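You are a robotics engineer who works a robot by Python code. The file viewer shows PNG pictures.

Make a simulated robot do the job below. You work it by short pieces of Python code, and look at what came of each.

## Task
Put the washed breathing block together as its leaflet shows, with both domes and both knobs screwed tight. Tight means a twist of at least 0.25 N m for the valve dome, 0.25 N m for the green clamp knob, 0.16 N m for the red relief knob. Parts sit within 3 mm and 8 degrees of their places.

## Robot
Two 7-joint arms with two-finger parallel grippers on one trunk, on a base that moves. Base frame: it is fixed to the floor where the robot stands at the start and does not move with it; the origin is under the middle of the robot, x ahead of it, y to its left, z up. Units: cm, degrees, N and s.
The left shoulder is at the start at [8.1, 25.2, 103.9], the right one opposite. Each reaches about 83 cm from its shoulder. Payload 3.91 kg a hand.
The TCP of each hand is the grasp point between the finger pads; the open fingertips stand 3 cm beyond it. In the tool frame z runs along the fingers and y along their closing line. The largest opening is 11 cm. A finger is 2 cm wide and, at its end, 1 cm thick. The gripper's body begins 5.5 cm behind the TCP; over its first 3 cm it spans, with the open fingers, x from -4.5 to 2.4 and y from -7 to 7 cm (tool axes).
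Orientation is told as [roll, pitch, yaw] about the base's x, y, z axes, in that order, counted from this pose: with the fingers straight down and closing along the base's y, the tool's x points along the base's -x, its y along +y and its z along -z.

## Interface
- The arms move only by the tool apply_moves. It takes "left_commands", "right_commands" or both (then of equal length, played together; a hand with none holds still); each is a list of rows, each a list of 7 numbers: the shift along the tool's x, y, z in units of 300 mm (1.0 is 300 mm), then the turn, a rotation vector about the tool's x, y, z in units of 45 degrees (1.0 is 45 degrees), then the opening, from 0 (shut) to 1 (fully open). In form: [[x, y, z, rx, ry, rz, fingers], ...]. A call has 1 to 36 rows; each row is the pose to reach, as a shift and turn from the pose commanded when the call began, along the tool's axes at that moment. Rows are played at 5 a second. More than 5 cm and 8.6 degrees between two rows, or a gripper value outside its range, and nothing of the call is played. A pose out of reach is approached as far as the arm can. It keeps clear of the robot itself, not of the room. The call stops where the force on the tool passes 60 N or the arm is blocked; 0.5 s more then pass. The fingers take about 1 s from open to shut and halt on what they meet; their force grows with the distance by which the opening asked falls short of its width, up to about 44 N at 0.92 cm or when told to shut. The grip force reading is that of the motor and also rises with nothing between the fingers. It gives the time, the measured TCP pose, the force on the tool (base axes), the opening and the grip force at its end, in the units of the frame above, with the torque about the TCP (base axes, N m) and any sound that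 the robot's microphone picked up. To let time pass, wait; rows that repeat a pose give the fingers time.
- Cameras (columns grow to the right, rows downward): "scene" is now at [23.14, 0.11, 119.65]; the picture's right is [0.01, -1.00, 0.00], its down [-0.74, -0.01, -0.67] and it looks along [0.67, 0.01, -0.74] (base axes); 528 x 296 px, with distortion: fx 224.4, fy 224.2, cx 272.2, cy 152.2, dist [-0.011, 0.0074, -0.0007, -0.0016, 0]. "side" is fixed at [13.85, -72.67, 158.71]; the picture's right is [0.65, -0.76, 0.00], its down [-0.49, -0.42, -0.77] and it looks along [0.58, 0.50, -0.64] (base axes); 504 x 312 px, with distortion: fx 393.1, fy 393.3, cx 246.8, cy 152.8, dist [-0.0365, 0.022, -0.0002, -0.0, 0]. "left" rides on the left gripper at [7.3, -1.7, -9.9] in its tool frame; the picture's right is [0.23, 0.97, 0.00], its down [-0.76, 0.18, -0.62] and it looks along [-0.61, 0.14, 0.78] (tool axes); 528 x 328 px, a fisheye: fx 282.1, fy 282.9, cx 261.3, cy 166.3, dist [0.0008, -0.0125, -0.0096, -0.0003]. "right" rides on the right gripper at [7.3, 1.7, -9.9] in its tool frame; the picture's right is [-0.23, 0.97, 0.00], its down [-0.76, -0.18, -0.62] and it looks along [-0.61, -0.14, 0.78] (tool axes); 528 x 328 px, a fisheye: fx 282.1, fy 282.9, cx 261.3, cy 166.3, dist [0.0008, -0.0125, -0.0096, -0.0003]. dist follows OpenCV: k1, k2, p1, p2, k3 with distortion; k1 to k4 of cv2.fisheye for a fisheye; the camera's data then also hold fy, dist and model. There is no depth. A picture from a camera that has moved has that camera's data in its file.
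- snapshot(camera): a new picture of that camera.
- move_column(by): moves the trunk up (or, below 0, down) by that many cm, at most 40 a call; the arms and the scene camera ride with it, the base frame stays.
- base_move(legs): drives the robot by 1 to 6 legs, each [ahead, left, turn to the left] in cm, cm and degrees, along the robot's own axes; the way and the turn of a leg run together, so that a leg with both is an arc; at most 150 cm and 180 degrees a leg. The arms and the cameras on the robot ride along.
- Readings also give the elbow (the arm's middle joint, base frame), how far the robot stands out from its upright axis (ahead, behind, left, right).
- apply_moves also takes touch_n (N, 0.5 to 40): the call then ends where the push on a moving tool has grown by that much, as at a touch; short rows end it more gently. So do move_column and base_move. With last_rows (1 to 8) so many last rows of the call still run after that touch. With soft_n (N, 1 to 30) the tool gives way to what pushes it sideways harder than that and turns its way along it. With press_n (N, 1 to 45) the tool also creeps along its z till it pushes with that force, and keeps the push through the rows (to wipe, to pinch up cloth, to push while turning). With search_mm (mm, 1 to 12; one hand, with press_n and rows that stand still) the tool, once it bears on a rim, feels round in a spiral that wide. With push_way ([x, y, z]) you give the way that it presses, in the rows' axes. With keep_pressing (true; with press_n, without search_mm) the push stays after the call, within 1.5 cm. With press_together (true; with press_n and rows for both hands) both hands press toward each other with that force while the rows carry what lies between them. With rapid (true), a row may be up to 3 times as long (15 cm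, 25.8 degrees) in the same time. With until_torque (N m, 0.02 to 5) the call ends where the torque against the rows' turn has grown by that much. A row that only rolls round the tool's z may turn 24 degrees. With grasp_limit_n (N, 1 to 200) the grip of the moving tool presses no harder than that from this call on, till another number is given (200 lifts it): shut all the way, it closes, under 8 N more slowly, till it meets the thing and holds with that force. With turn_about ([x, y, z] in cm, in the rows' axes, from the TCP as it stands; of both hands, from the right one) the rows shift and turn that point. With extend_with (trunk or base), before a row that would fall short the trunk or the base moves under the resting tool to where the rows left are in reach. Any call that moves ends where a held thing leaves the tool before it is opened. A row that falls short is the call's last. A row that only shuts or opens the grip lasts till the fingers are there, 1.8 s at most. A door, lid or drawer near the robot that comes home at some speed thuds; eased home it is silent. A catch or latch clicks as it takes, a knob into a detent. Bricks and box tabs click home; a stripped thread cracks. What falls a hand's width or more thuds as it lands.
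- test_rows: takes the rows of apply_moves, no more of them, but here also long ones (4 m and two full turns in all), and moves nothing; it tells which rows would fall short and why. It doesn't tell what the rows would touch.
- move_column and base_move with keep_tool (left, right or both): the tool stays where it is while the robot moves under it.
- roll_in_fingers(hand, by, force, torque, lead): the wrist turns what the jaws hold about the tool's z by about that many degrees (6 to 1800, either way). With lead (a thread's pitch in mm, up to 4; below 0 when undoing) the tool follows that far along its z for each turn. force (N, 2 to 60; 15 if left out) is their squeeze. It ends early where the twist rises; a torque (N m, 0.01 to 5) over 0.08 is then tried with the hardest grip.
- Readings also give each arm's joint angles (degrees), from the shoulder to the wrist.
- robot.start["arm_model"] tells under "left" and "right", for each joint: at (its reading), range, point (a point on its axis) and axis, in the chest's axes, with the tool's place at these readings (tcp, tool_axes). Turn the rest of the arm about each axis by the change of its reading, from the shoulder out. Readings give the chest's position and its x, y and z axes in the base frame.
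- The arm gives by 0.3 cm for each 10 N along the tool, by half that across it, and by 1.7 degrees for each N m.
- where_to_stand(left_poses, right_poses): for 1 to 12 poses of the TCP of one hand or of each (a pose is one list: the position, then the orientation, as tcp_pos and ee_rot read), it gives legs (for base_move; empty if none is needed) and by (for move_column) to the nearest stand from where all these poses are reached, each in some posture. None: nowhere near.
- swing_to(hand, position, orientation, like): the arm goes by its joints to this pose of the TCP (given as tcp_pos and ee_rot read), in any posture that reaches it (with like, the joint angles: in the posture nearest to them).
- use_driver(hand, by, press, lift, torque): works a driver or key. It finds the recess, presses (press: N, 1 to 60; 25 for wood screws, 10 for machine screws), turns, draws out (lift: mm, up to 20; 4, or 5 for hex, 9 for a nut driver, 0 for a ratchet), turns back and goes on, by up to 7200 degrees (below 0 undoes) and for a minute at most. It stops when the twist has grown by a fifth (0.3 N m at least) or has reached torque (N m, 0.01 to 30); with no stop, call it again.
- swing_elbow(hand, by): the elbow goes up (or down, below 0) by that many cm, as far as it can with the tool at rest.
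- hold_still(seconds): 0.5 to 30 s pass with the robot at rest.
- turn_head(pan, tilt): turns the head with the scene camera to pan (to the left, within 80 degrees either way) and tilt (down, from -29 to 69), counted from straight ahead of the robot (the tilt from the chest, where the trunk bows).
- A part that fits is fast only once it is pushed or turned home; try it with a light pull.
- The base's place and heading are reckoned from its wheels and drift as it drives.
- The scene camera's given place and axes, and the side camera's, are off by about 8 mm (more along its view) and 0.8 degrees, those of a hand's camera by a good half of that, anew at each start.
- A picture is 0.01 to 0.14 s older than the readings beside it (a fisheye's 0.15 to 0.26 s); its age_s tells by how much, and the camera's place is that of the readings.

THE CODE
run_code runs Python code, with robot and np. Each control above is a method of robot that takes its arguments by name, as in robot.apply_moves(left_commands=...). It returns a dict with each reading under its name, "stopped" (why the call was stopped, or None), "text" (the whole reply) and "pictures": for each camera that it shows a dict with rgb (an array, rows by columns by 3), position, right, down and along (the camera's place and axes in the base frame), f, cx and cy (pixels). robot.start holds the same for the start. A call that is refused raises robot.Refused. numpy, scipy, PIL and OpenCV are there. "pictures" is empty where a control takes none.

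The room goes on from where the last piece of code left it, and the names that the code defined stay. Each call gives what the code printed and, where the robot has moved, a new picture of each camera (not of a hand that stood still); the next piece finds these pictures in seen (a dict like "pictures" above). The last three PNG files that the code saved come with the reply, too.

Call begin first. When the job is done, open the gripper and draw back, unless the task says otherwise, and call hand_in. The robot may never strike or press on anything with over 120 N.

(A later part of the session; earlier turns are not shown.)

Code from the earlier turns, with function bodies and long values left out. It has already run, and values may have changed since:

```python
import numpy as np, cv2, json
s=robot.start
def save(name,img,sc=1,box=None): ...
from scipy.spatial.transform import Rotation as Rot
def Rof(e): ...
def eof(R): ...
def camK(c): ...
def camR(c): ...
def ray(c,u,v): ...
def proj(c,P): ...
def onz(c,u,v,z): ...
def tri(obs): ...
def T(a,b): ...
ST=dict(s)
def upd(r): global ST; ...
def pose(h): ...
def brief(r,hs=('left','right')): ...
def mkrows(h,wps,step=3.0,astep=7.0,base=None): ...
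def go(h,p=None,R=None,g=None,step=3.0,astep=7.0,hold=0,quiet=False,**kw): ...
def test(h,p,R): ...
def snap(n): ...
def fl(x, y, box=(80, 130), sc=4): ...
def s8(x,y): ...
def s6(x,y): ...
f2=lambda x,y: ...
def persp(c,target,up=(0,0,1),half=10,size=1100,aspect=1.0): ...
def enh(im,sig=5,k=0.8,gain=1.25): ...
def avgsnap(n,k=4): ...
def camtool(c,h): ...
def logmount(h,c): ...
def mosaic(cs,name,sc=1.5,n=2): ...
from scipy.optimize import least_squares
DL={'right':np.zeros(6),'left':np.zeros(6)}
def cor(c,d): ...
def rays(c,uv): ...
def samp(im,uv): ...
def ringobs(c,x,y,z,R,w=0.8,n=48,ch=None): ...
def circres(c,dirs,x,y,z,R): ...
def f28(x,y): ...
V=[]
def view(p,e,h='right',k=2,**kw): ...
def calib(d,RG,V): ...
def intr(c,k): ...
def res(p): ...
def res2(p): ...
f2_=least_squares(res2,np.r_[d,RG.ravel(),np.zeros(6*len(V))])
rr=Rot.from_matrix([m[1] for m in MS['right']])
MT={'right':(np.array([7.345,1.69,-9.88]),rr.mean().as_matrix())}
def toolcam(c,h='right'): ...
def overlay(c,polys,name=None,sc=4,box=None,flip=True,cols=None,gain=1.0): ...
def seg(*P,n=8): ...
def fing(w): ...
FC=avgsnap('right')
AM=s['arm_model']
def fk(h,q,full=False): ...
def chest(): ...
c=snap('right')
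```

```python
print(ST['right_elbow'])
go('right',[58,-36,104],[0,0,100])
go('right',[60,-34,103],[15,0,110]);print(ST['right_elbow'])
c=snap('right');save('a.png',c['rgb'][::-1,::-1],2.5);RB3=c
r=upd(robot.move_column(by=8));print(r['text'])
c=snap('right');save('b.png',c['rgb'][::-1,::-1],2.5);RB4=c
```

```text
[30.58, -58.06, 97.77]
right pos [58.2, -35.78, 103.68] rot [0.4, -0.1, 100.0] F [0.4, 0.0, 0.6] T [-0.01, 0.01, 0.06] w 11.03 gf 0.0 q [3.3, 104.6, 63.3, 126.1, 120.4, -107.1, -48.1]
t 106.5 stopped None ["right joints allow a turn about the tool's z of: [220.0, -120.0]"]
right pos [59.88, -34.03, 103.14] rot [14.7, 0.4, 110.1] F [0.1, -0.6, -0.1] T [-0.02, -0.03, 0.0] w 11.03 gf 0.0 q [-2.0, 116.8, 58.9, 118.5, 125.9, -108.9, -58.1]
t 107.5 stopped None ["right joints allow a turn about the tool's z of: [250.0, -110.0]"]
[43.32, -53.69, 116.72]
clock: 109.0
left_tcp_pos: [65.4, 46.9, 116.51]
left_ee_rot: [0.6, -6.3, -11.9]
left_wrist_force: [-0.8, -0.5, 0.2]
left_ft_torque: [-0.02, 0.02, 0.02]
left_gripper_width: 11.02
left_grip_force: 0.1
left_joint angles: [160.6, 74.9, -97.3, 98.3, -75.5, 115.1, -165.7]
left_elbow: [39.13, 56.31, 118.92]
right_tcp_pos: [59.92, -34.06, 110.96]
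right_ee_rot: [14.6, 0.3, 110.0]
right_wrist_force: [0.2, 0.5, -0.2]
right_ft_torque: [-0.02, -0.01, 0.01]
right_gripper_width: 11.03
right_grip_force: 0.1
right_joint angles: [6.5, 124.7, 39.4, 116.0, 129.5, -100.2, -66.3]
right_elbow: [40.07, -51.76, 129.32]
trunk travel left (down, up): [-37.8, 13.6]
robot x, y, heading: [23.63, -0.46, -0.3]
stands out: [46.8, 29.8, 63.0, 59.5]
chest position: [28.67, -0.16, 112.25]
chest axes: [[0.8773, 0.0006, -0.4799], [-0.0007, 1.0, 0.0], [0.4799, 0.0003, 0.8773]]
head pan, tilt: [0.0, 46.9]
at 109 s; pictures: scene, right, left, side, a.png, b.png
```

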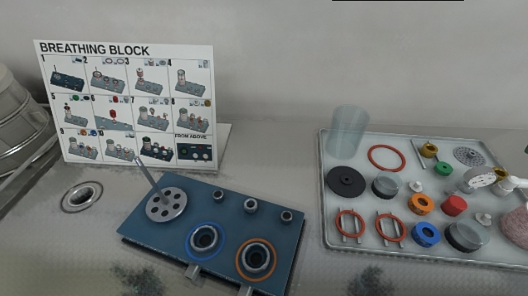

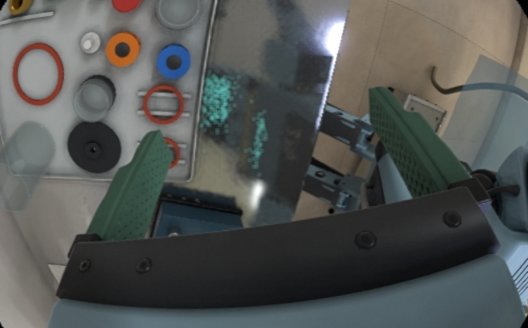

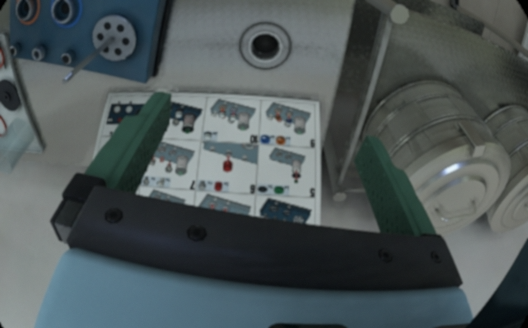

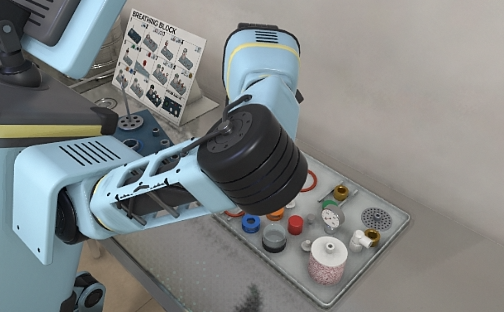

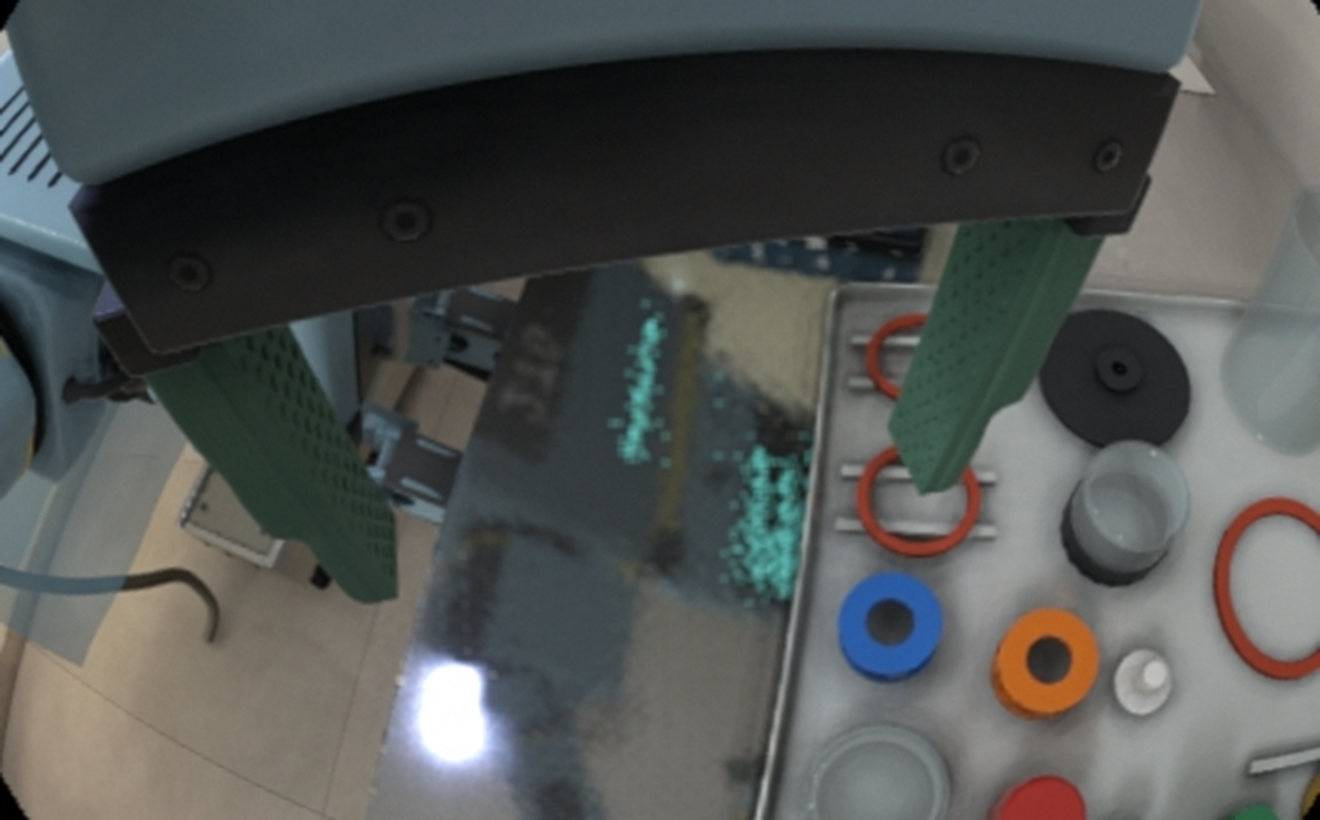

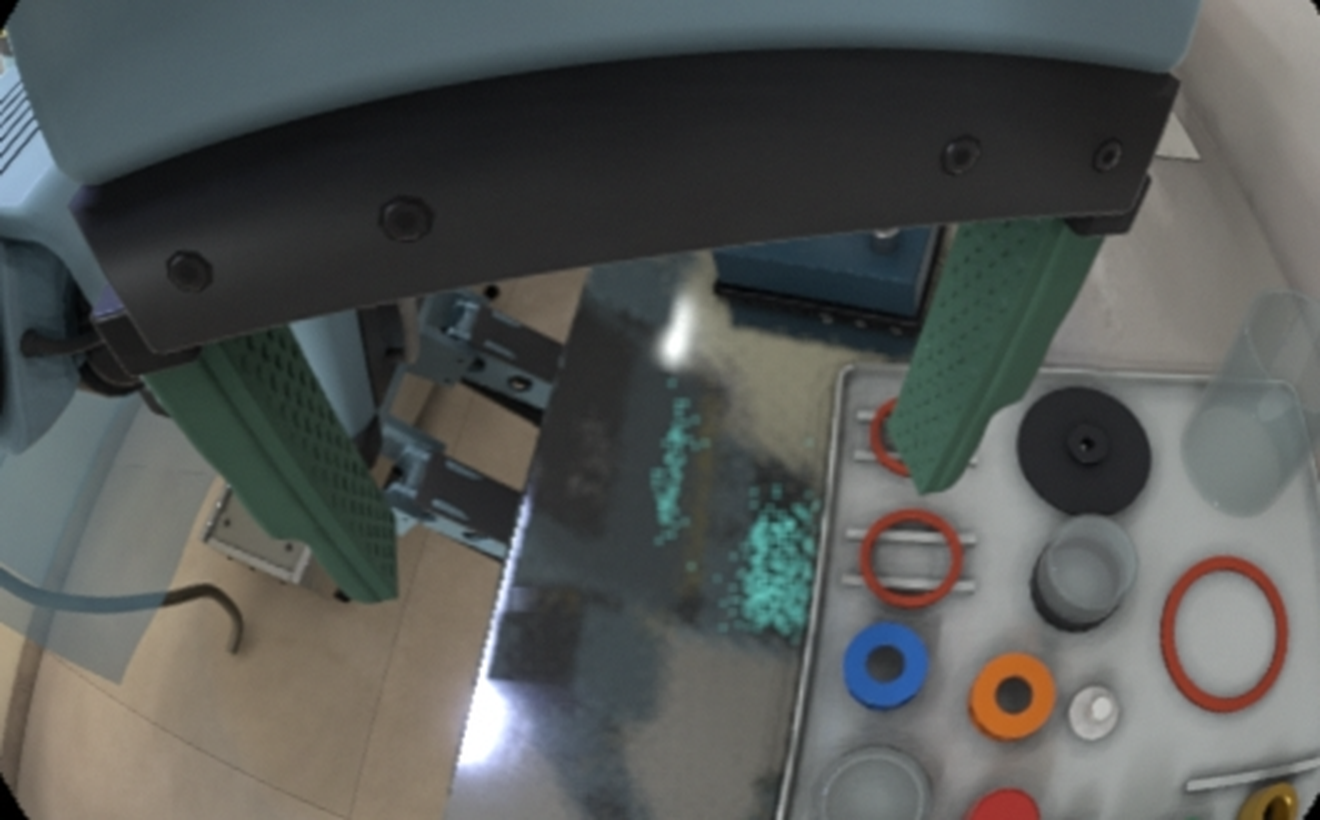

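```python
def ik(h,p,R,seed,ch=None,wq=0.002):
    cp,cR=ch or chest();pt=cR.T@(np.array(p,float)-cp);Rt=cR.T@(Rof(R) if np.shape(R)==(3,) else R)
    rg=np.array(AM[h]['range']);mid=rg.mean(1);hw=(rg[:,1]-rg[:,0])/2;q=np.clip(np.array(seed,float),rg[:,0]+1,rg[:,1]-1)
    for it in range(60):
        P,RR,pts,axs=fk(h,q,True)
        e=np.r_[pt-P,20*Rot.from_matrix(Rt@RR.T).as_rotvec()]
        J=np.vstack([np.cross(axs,P-pts).T,20*axs.T])*np.pi/180
        Ji=J.T@np.linalg.inv(J@J.T+1e-3*np.eye(6))
        u=(q-mid)/hw;gq=-8*u**5
        dq=Ji@e+(np.eye(7)-Ji@J)@gq
        dq*=min(1,15/np.abs(dq).max());q=np.clip(q+dq,rg[:,0],rg[:,1])
        if np.abs(dq).max()<0.05: break
    P,RR,pts,axs=fk(h,q,True);err=np.linalg.norm(np.r_[pt-P,20*Rot.from_matrix(Rt@RR.T).as_rotvec()])
    return q,err,cp+cR@pts[3],np.min(np.minimum(q-rg[:,0],rg[:,1]-q))
seedB=[135,45,80,90,95,-90,0]
for sd in ([135,45,80,90,95,90,0],[135,45,-80,90,95,-90,0],[135,45,80,90,-95,90,0],[135,45,-80,90,-95,90,0],seedB):
    print(sd,ik('right',[65,-10,95],[0,0,30],sd))
```

```text
[135, 45, 80, 90, 95, 90, 0] (array([ 66.44, -23.  ,  -2.71, 120.26,  89.68, 115.  , 100.93]), np.float64(28.86745819351632), array([ 51.53, -12.21,  88.95]), np.float64(0.0))
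[135, 45, -80, 90, 95, -90, 0] (array([125.03,  32.09, -92.07, 118.56,  95.35, -88.56,  56.36]), np.float64(0.005959116398996501), array([ 60.07, -40.47, 114.48]), np.float64(25.4356569271292))
[135, 45, 80, 90, -95, 90, 0] (array([ 66.44, -23.  ,  -2.71, 120.26,  89.68, 115.  , 100.93]), np.float64(28.86709098724371), array([ 51.53, -12.21,  88.95]), np.float64(0.0))
[135, 45, -80, 90, -95, 90, 0] (array([ 126.21,   32.02,  -93.38,  118.54,  -84.09,   87.48, -123.75]), np.float64(0.006444196384277203), array([ 60.03, -40.44, 115.03]), np.float64(25.46463546884773))
[135, 45, 80, 90, 95, -90, 0] (array([170.  , -23.  , 147.  , 122.19, 164.  , -72.53, -41.58]), np.float64(42.85940616931375), array([ 51.95, -13.84, 134.13]), np.float64(0.0))
at 109 s; pictures: none, as the robot has not moved
```

```python
seedB=[125,32,-92,118,95,-88,56]
def chs(x,y,z=112.25,tilt=28.7,dx=5.04): return np.array([x+dx,y,z]),Rot.from_euler('y',tilt,degrees=True).as_matrix()
tg={'sieve':(88,-53.5,85),'brass2':(82,-55,85),'tube':(90,-19,93),'bigring':(86.6,-31,84),'cart':(65,-53,92),'dome2':(63,-39,86),'ring1':(67,-16,84),'seatO':(58,3,89),'seatOhi':(58,3,99),'seatB':(61,13,89),'seatBhi':(61,13,99),'port1':(69.5,11,92),'port3':(65,-3,92),'rodlo':(68,21.5,88),'rodhi':(68,21.5,115)}
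for st in [(24,0),(29,0),(29,5),(26,10),(24,20),(26,28)]:
    out=[]
    for k,p in tg.items():
        q,e,el,m=ik('right',p,[0,0,20],seedB,chs(*st));cp,cR=chs(*st);D=np.linalg.norm(np.array(p)+[0,0,19.3]-(cp+cR@[2,-25.2,0]))
        out.append(f"{k}:{'X' if e>.2 else int(m)}/{D:.0f}")
    print(st,' '.join(out))
```

```text
(24, 0) sieve:16/64 brass2:30/60 tube:24/60 bigring:30/57 cart:25/44 dome2:20/36 ring1:26/38 seatO:28/39 seatOhi:27/40 seatB:15/49 seatBhi:15/49 port1:17/53 port3:29/41 rodlo:X/60 rodhi:X/64
(29, 0) sieve:30/60 brass2:31/55 tube:25/55 bigring:31/52 cart:28/40 dome2:11/31 ring1:16/34 seatO:21/36 seatOhi:22/37 seatB:13/46 seatBhi:14/46 port1:18/49 port3:22/37 rodlo:X/57 rodhi:X/61
(29, 5) sieve:30/62 brass2:31/58 tube:25/54 bigring:31/53 cart:28/44 dome2:16/34 ring1:14/32 seatO:13/32 seatOhi:14/33 seatB:21/42 seatBhi:22/42 port1:27/46 port3:16/34 rodlo:9/53 rodhi:6/57
(26, 10) sieve:X/68 brass2:24/64 tube:24/57 bigring:31/57 cart:26/50 dome2:27/39 ring1:19/35 seatO:11/31 seatOhi:12/32 seatB:30/40 seatBhi:26/40 port1:29/45 port3:17/34 rodlo:17/51 rodhi:12/56
(24, 20) sieve:X/75 brass2:X/72 tube:23/61 bigring:30/62 cart:24/59 dome2:36/47 ring1:27/39 seatO:5/29 seatOhi:7/29 seatB:20/35 seatBhi:21/36 port1:28/42 port3:17/34 rodlo:31/46 rodhi:12/51
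(26, 28) sieve:X/79 brass2:X/76 tube:22/61 bigring:19/64 cart:13/64 dome2:37/52 ring1:29/40 seatO:0/25 seatOhi:0/26 seatB:9/30 seatBhi:10/31 port1:24/38 port3:14/33 rodlo:30/40 rodhi:12/46
at 109 s; pictures: none, as the robot has not moved
```

```python
q,e,el,m=ik('right',[64,-28,110],[0,0,10],seedB);print(q,e,el,m)
r=upd(robot.swing_to(hand='right',position=[64,-28,110],orientation=[0,0,10],like=[float(x) for x in q]));brief(r,('right',));print(r['right_elbow'])
r=upd(robot.base_move(legs=[[5,5,0]]));brief(r);print(r['robot x, y, heading'],r['chest position'])
```

```text
[ 140.68   59.71  -82.99  118.31  112.91 -106.98   52.82] 0.015421980736947807 [ 48.28 -52.58 118.88] 8.024520768206742
right pos [63.92, -28.04, 109.96] rot [0.1, 0.2, 9.8] F [-0.3, 0.7, 0.2] T [-0.02, -0.03, -0.01] w 11.03 gf 0.1 q [140.2, 59.7, -83.2, 118.3, 112.5, -106.8, 52.9]
t 114.7 stopped None []
[48.13, -52.64, 119.34]
left pos [70.53, 51.87, 116.61] rot [0.6, -6.3, -12.0] F [0.4, 1.3, 0.5] T [-0.01, -0.01, 0.02] w 11.02 gf 0.0 q [159.2, 75.0, -96.1, 98.4, -75.7, 115.2, -165.6]
right pos [68.96, -22.92, 110.02] rot [0.1, 0.2, 9.8] F [-0.3, 0.9, -1.0] T [0.0, 0.05, 0.02] w 11.03 gf 0.0 q [140.1, 59.7, -83.2, 118.4, 112.6, -106.7, 53.0]
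t 116.3 stopped None []
[28.51, 5.0, 0.1] [33.58, 4.91, 112.61]
at 116 s; pictures: scene, right, left, side
```

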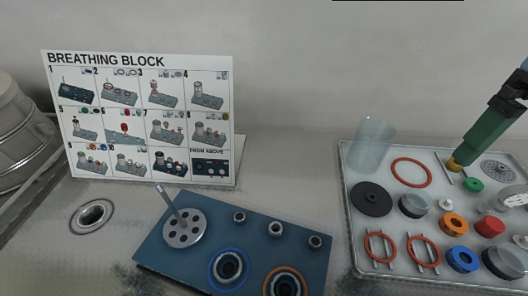

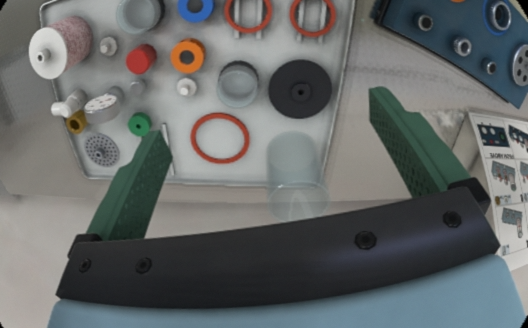

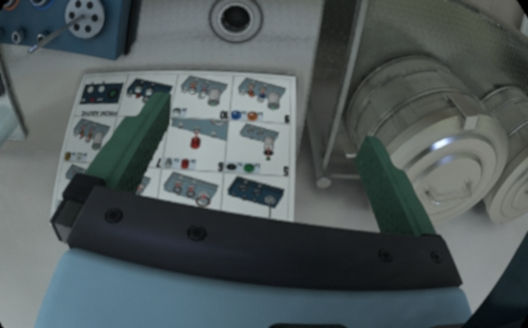

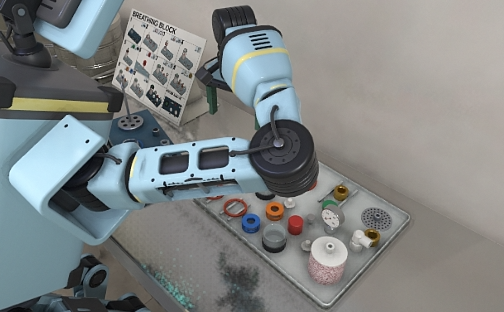

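```python
def testw(h,wps):
    return robot.test_rows(**{h+'_commands':mkrows(h,[(p,e,None) for p,e in wps],8,15)})['text']
for k,p in tg.items():
    for yaw in (0,70):
        print(k,yaw,testw('right',[(p,[0,0,yaw])])[:330])
```

```text
sieve 0 every row is in reach
sieve 70 every row is in reach
brass2 0 every row is in reach
brass2 70 every row is in reach
tube 0 every row is in reach
tube 70 every row is in reach
bigring 0 every row is in reach
bigring 70 every row is in reach
cart 0 every row is in reach
cart 70 every row is in reach
dome2 0 every row is in reach
dome2 70 every row is in reach
ring1 0 every row is in reach
ring1 70 every row is in reach
seatO 0 every row is in reach
seatO 70 every row is in reach
seatOhi 0 every row is in reach
seatOhi 70 every row is in reach
seatB 0 every row is in reach
seatB 70 every row is in reach
seatBhi 0 every row is in reach
seatBhi 70 every row is in reach
port1 0 every row is in reach
port1 70 every row is in reach
port3 0 every row is in reach
port3 70 every row is in reach
rodlo 0 every row is in reach
rodlo 70 every row is in reach
rodhi 0 right hand would fall short: row 6 (row 6: the arm would meet the robot's body; short by 3.3 cm and 1.0 degrees; the last pose is in reach with the trunk moved by 10.0 cm; with extend_with the robot looks for a place from which the rows are in reach)
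rodhi 70 right hand would fall short: row 6 (row 6: the arm would meet the robot's body; short by 3.8 cm and 5.0 degrees; no clear posture reaches the last pose from here; it does with the base 7.1 cm ahead and 7.1 to the left; it does with the tool turned by [14.0, 6.0, 0.0] degrees about the base axes; with extend_with the robot looks
at 116 s; pictures: scene, side
```

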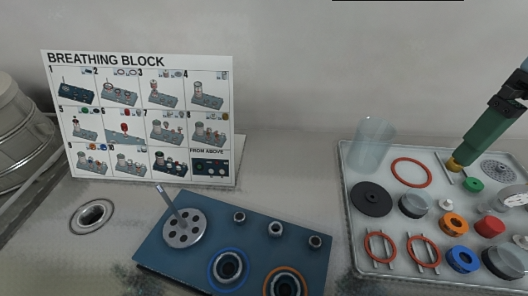

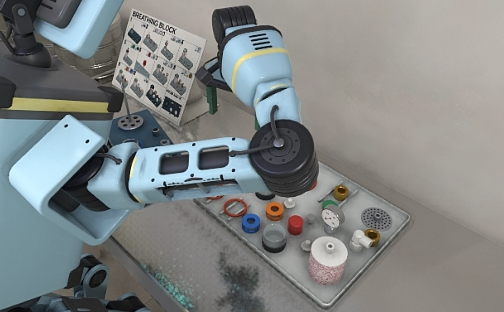

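```python
VT=V;V=[]
upd(robot.turn_head(pan=0,tilt=58))
for p,e in [([66,-18,98],[0,0,0]),([62,-4,96],[0,0,0]),([58,4,94],[0,-10,0]),([60,-2,94],[0,0,45]),([63,2,96],[0,0,85]),([62,8,95],[0,0,70]),([67,6,95],[0,0,110]),([66,7,96],[0,-25,70])]:
    t=test('right',p,e)
    if 'every row' in t: view(p,e)
    else: print('skip',p,e,t)
mosaic(V[1:4],'a.png',2.4,1);mosaic(V[4:],'b.png',2.0,1)
```

```text
0 [66.15, -17.64, 98.03] [-0.2, -0.1, 0.2] [130.7, 57.2, -92.5, 132.4, 99.9, -91.4, 74.9] None []
1 [61.79, -4.33, 95.84] [0.1, -0.2, -0.4] [127.3, 31.4, -91.6, 133.0, 97.2, -87.0, 101.6] None []
2 [58.39, 3.91, 93.99] [-0.3, -9.9, 0.1] [129.2, 10.9, -95.1, 132.5, 87.2, -86.0, 121.6] None []
3 [59.72, -2.11, 94.3] [0.4, -0.1, 45.2] [125.8, 26.3, -92.8, 134.4, 94.9, -85.2, 62.6] None []
4 [63.16, 2.24, 95.98] [0.0, 0.1, 84.9] [125.1, 19.0, -90.9, 122.7, 96.2, -87.7, 18.6] None []
5 [61.87, 7.97, 94.93] [0.1, -0.2, 69.9] [124.2, 8.4, -91.5, 116.4, 94.9, -86.6, 37.8] None []
6 [66.98, 5.97, 95.05] [0.2, 0.1, 110.1] [124.2, 13.0, -91.2, 110.8, 95.3, -88.3, -12.4] None []
7 [66.19, 6.92, 95.89] [-0.4, -25.3, 69.9] [117.9, 24.3, -86.7, 126.6, 77.3, -71.7, 34.3] None []
at 138 s; pictures: scene, right, side, a.png, b.png
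```

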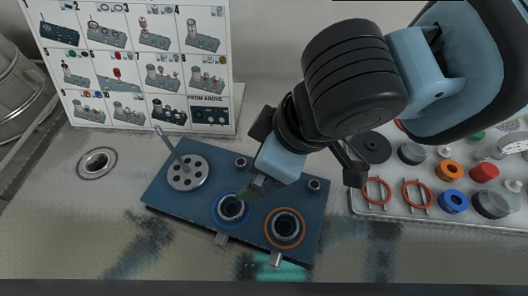

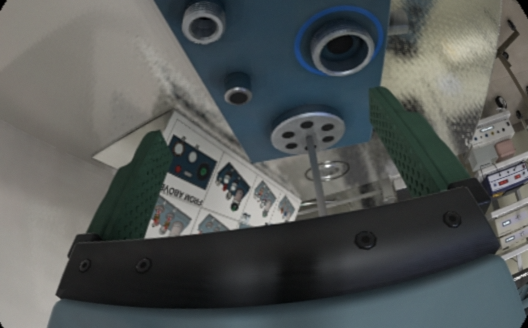

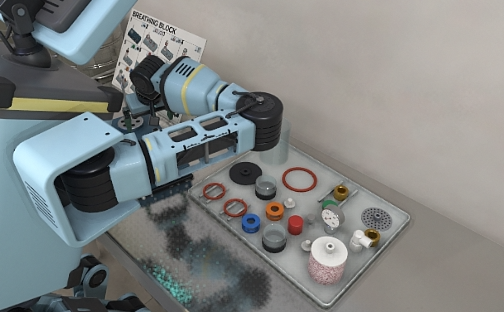

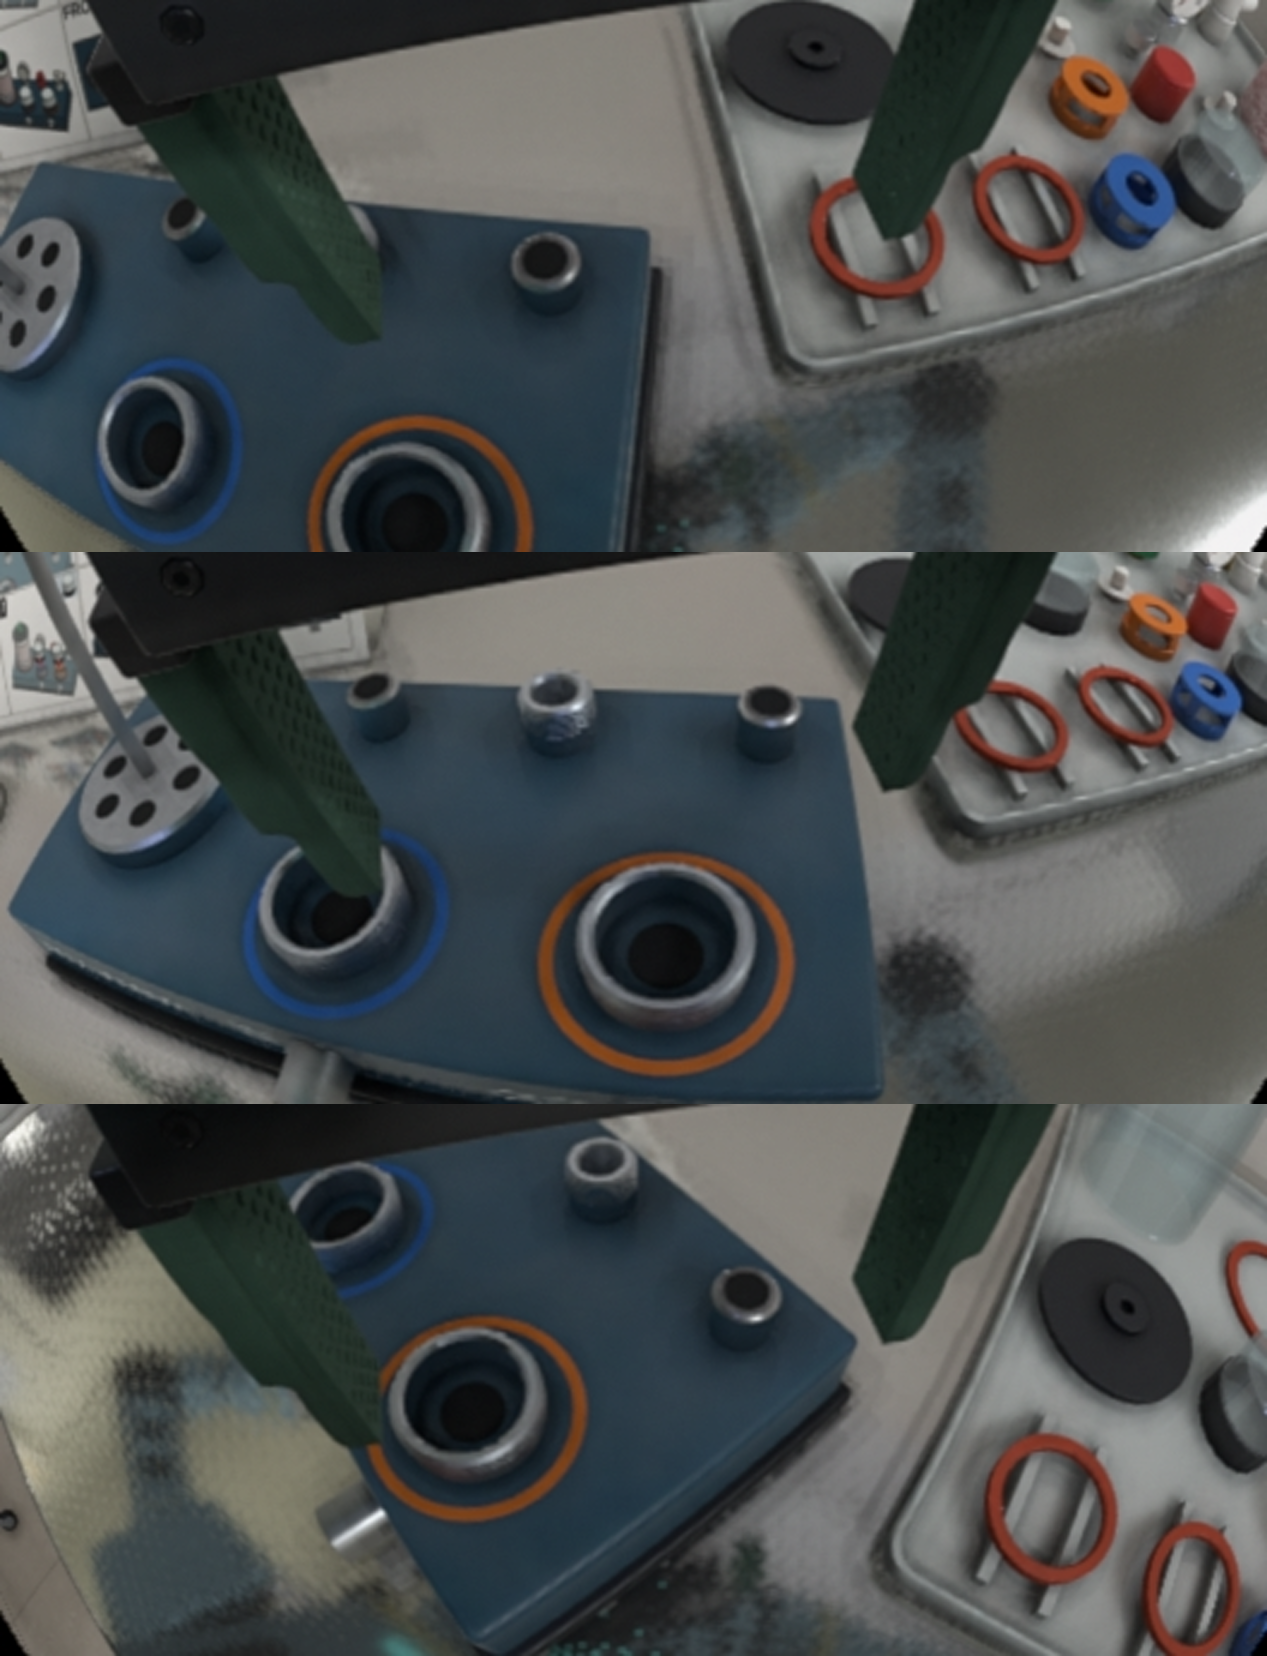

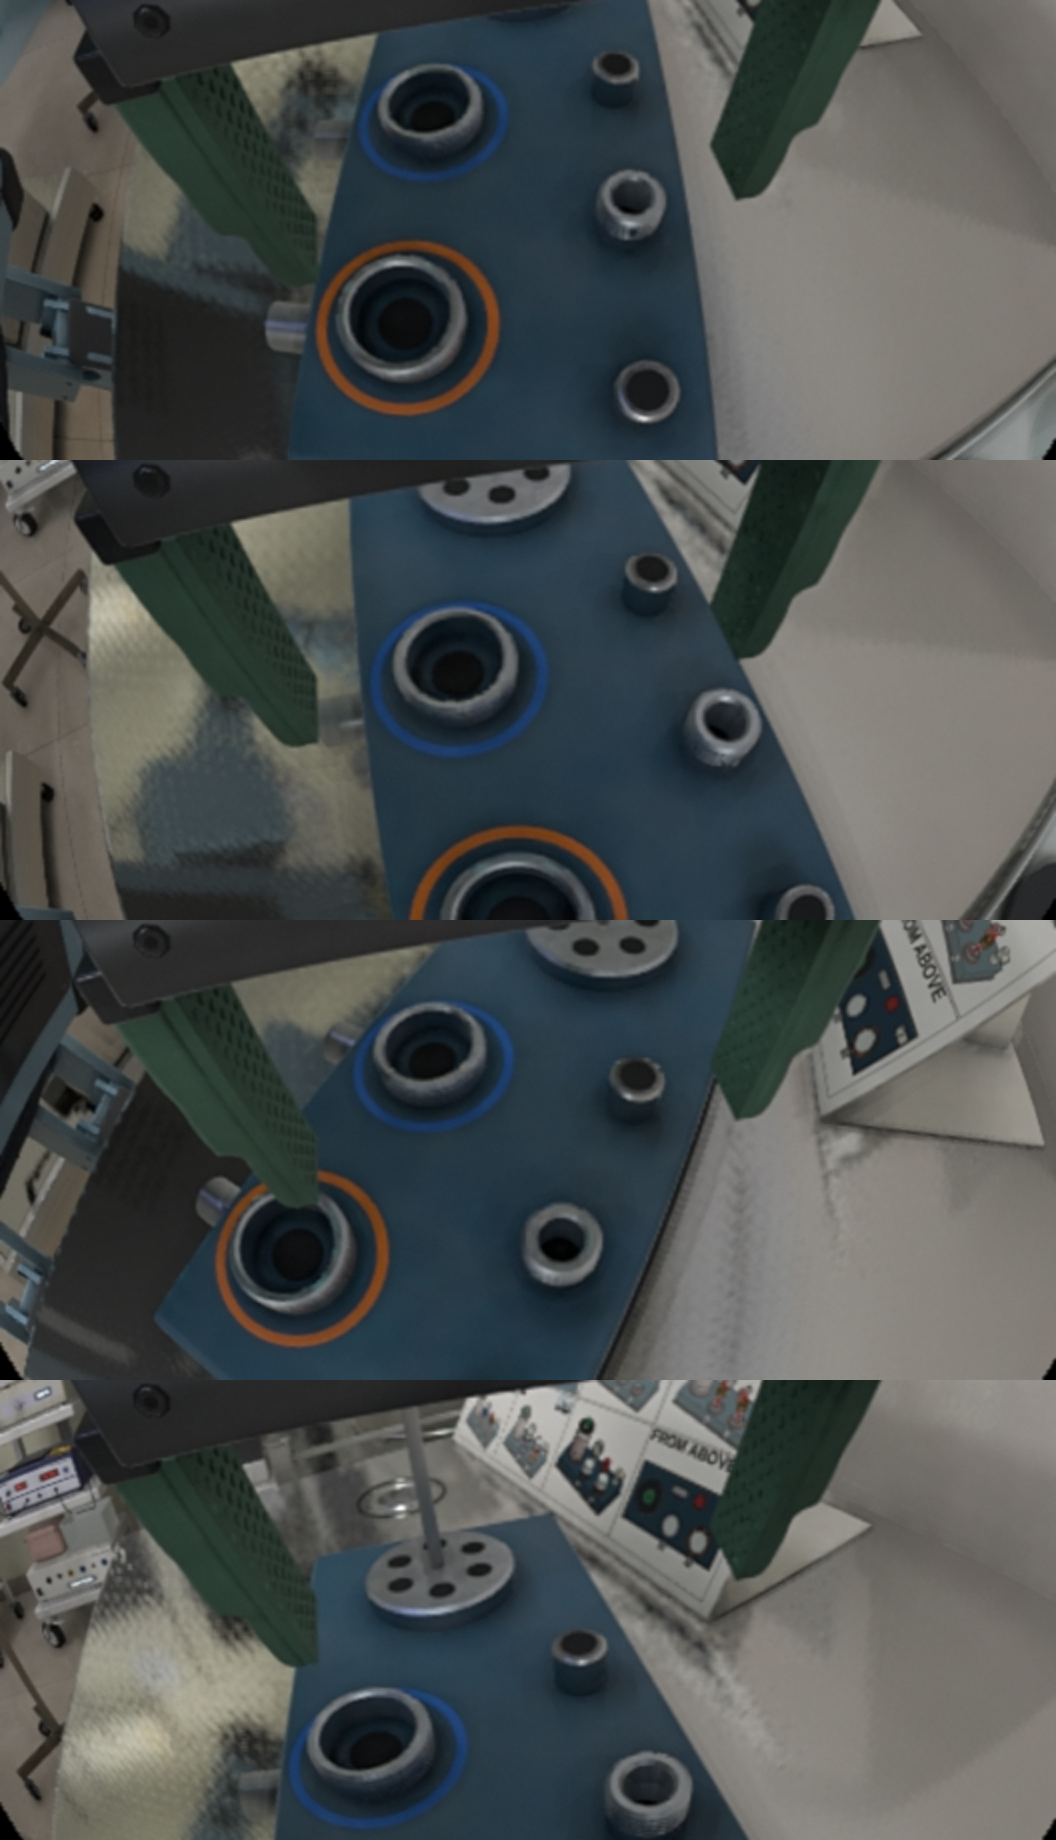

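```python
def CC(c): return cor(c,DL[c.get('h','right')])
def gmask(c):
    if '_m' in c: return c['_m']
    im=cv2.GaussianBlur(c['rgb'].astype(np.float32),(0,0),1);R_,G_,B_=im[...,0],im[...,1],im[...,2]
    m=((G_>R_*1.12+3)&(G_>B_*1.06)&(G_<R_*2.1+8)).astype(np.uint8);m=cv2.morphologyEx(m,cv2.MORPH_OPEN,np.ones((3,3),np.uint8))
    n,lab,stt,_=cv2.connectedComponentsWithStats(m);mm=np.zeros_like(m)
    for i in range(1,n):
        if stt[i,4]>500 and stt[i,1]+stt[i,3]>170: mm[lab==i]=1
    yy,xx=np.mgrid[:328,:528]
    mm[yy>(np.interp(xx,[0,75,250,400,470,528],[250,232,220,200,175,170]) if c.get('h','right')=='right' else np.interp(xx,[0,75,250,440,528],[170,172,218,232,250]))]=1
    c['_m']=cv2.dilate(mm,np.ones((5,5),np.uint8));return c['_m']
CH={'gray':lambda im:im.mean(2),'red':lambda im:im[...,0]-(im[...,1]+im[...,2])/2,'org':lambda im:im[...,0]-im[...,2],'blue':lambda im:im[...,2]-(im[...,1]*1.2+im[...,0]*0.2),'R':lambda im:im[...,0],'B':lambda im:im[...,2],'G':lambda im:im[...,1],'grn':lambda im:im[...,1]-im[...,0],'sat':lambda im:im.max(2)-im.min(2)}
def eobs(c,m,x,y,z,R,ch='gray',mode='up',w=0.3,thr=12,arc=None,n=48):
    im=CH[ch](c['rgb'].astype(float));out=[];N=33;rs=np.linspace(max(R-w,0.02),R+w,N)
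    az=np.arctan2(c['position'][1]-y,c['position'][0]-x)
    for a in np.linspace(0,2*np.pi,n,endpoint=False):
        if arc is not None:
            da=abs((np.degrees(a-az)+180)%360-180)  # 0 = side nearest to the camera
            if not arc[0]<=da<=arc[1]: continue
        uv=proj(c,np.c_[x+rs*np.cos(a),y+rs*np.sin(a),np.full(N,z)])
        pr=samp(im,uv)
        if np.isnan(pr).any() or (m is not None and np.nanmax(samp(m.astype(float),uv))>0): continue
        if mode=='peak':
            b=max(pr[0],pr[-1]);A=pr.max()-b
            if A<thr: continue
            ww=np.clip(pr-b-0.25*A,0,0.5*A)
        else:
            g=np.gradient(cv2.GaussianBlur(pr.reshape(1,-1),(0,0),1.5).ravel())*(1 if mode=='up' else -1);k=g.argmax()
            if k<3 or k>N-4: continue
            lo=k;hi=k
            while lo>0 and g[lo-1]>.45*g[k]: lo-=1
            while hi<N-1 and g[hi+1]>.45*g[k]: hi+=1
            if g[lo:hi+1].sum()<thr: continue
            ww=np.zeros(N);ww[lo:hi+1]=g[lo:hi+1]-.45*g[k]
        out.append((uv*ww[:,None]).sum(0)/ww.sum())
    return np.array(out).reshape(-1,2)
def circ(x,y,z,r,n=49): a=np.linspace(0,2*np.pi,n);return np.c_[x+r*np.cos(a),y+r*np.sin(a),np.full(n,z)]
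def fitmulti(cs,F,its=(1.6,1.2,1),pv=True,verbose=True):
    # F: name -> dict(p=[x,y,z,r], kwargs for eobs)
    names=list(F);X=np.array([F[k]['p'] for k in names],float);PV=np.zeros((len(cs),6));base=[CC(c) for c in cs];ms=[gmask(c) for c in cs]
    for sc_ in its:
        O=[]
        for i,c in enumerate(base):
            cc=cor(c,PV[i])
            for j,k in enumerate(names):
                kw={a:b for a,b in F[k].items() if a not in('p','views','fix')};kw['w']=kw.get('w',.3)*sc_
                if 'views' in F[k] and i not in F[k]['views']: continue
                o=eobs(cc,ms[i],*X[j],**kw)
                if len(o)>=8: O.append((i,j,rays(c,o)))
        X0=X.copy();W=np.array([[1e3 if a in F[k].get('fix','') else 0.3 for a in 'xyzr'] for k in names])
        def res(p):
            x=p[:X.size].reshape(-1,4);v=p[X.size:].reshape(-1,6);cc=[cor(c,v[i]) for i,c in enumerate(base)]
            return np.concatenate([circres(cc[i],o,*x[j])/.5 for i,j,o in O]+[((x-X0)*W).ravel(),(v/np.array([.04,.04,.04,.1,.1,.1])*(1.5 if pv else 100)).ravel()])
        f=least_squares(res,np.r_[X.ravel(),PV.ravel()],loss='soft_l1');X=f.x[:X.size].reshape(-1,4);PV=f.x[X.size:].reshape(-1,6)
    k=0;E={j:[] for j in range(len(names))}
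    for i,j,o in O: E[j].append((i,len(o),round(float(np.sqrt((f.fun[k:k+len(o)]**2).mean())*.5),1)));k+=len(o)
    for j,nm in enumerate(names):
        F[nm]['p']=X[j]
        if verbose: print(nm,X[j],E[j])
    return [cor(c,PV[i]) for i,c in enumerate(base)]
def fm(x,y,sc,row=0): return 527-((x+.5)/sc-.5),327-(98+(y-row*230*sc+.5)/sc-.5)
def tv(*a): return tri([(CC(V[i]),*fm(x,y,2.4 if i<4 else 2.0,i-1 if i<4 else i-4)) for i,x,y in a])
I={}
I['O']=tv((2,667,963),(3,477,1418),(4,408,328),(6,302,1258));I['B']=tv((2,347,924),(4,432,121),(5,459,678),(6,434,1067))
I['Ot']=tv((2,665,936),(3,465,1399),(4,401,316),(6,292,1250));I['Bt']=tv((4,430,102),(5,455,658),(6,430,1046),(7,370,1736))
I['p1']=tv((2,371,685),(4,615,66),(5,652,568),(6,637,1075),(7,580,1641));I['p2']=tv((2,555,690),(3,600,1160),(4,632,193),(5,725,714),(6,563,1237));I['p3']=tv((1,545,257),(2,769,702),(3,745,1287),(4,647,391))
I['rod']=tv((2,149,773),(7,436,1566))
for k,v in I.items(): print(k,v)
```

```text
O (array([58.33,  3.41, 84.3 ]), array([0.11, 0.1 , 0.06, 0.04]))
B (array([61.53, 13.3 , 84.28]), array([0.08, 0.17, 0.13, 0.08]))
Ot (array([58.39,  3.41, 85.67]), array([0.08, 0.2 , 0.02, 0.14]))
Bt (array([61.58, 13.43, 85.6 ]), array([0.14, 0.1 , 0.06, 0.09]))
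p1 (array([70.51, 12.09, 86.81]), array([0.05, 0.05, 0.11, 0.06, 0.07]))
p2 (array([68.21,  5.12, 86.96]), array([0.12, 0.09, 0.09, 0.06, 0.06]))
p3 (array([65.78, -2.18, 86.94]), array([0.1 , 0.09, 0.17, 0.08]))
rod (array([68.51, 22.55, 86.1 ]), array([0.01, 0.01]))
at 138 s; pictures: none, as the robot has not moved
```

```python
F={'O':dict(p=[58.35,3.41,84.3,3.3],ch='org',mode='peak',w=.5,thr=30),
'B':dict(p=[61.55,13.35,84.3,3.3],ch='blue',mode='peak',w=.5,thr=10),
'Oin':dict(p=[58.35,3.41,85.7,1.95],ch='R',mode='up',w=.25),
'Bin':dict(p=[61.55,13.35,85.7,1.95],ch='R',mode='up',w=.25),
'p1':dict(p=[70.5,12.1,86.9,.8],ch='gray',mode='up',w=.2,thr=8),
'p3':dict(p=[65.78,-2.18,86.9,.8],ch='gray',mode='up',w=.2,thr=8),
'p2':dict(p=[68.2,5.12,86.9,.75],ch='gray',mode='up',w=.25,thr=8),
'plate':dict(p=[68.5,22.55,85.6,4.0],ch='R',mode='down',w=.5,thr=15),
}
cs=fitmulti(V[1:],F)
polys=[circ(*F[k]['p']) for k in F]
overlay(cs[1],polys,'a.png',4,(130,0,528,200),gain=1.7)
overlay(cs[6],polys,'b.png',6,(160,0,400,230),gain=1.7)
overlay(cs[3],polys,'c.png',6,(160,0,400,230),gain=1.7)
```

```text
O [58.29  3.39 84.81  3.47] [(0, 28, 0.1), (1, 48, 0.1), (2, 41, 0.1), (3, 48, 0.1), (4, 23, 0.1), (5, 41, 0.1)]
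B [61.52 13.27 84.84  3.47] [(0, 39, 0.4), (1, 36, 0.4), (2, 17, 0.2), (3, 39, 0.3), (4, 48, 0.4), (5, 41, 0.4), (6, 38, 0.3)]
Oin [58.32  3.38 86.03  1.97] [(0, 32, 0.5), (1, 48, 0.7), (2, 48, 0.6), (3, 48, 1.0), (4, 23, 0.5), (5, 38, 1.2)]
Bin [61.54 13.27 86.06  1.95] [(0, 48, 0.2), (1, 30, 0.4), (2, 25, 0.2), (3, 48, 0.3), (4, 48, 0.5), (5, 48, 0.4), (6, 48, 0.2)]
p1 [70.48 12.1  86.82  0.76] [(0, 30, 0.2), (1, 48, 0.2), (3, 48, 0.2), (4, 48, 0.2), (5, 48, 0.4), (6, 48, 0.2)]
p3 [65.76 -2.25 86.82  0.78] [(0, 48, 0.5), (1, 48, 0.5), (2, 48, 0.5), (3, 48, 0.6), (4, 25, 0.3)]
p2 [68.19  5.04 86.91  0.84] [(1, 48, 0.5), (2, 42, 0.4), (3, 48, 0.6), (4, 48, 0.6), (5, 48, 0.7), (6, 48, 0.8)]
plate [68.62 22.59 85.92  4.1 ] [(0, 31, 0.3), (1, 27, 0.6), (4, 15, 0.1), (5, 17, 0.7), (6, 40, 0.2)]
at 138 s; pictures: a.png, b.png, c.png
```

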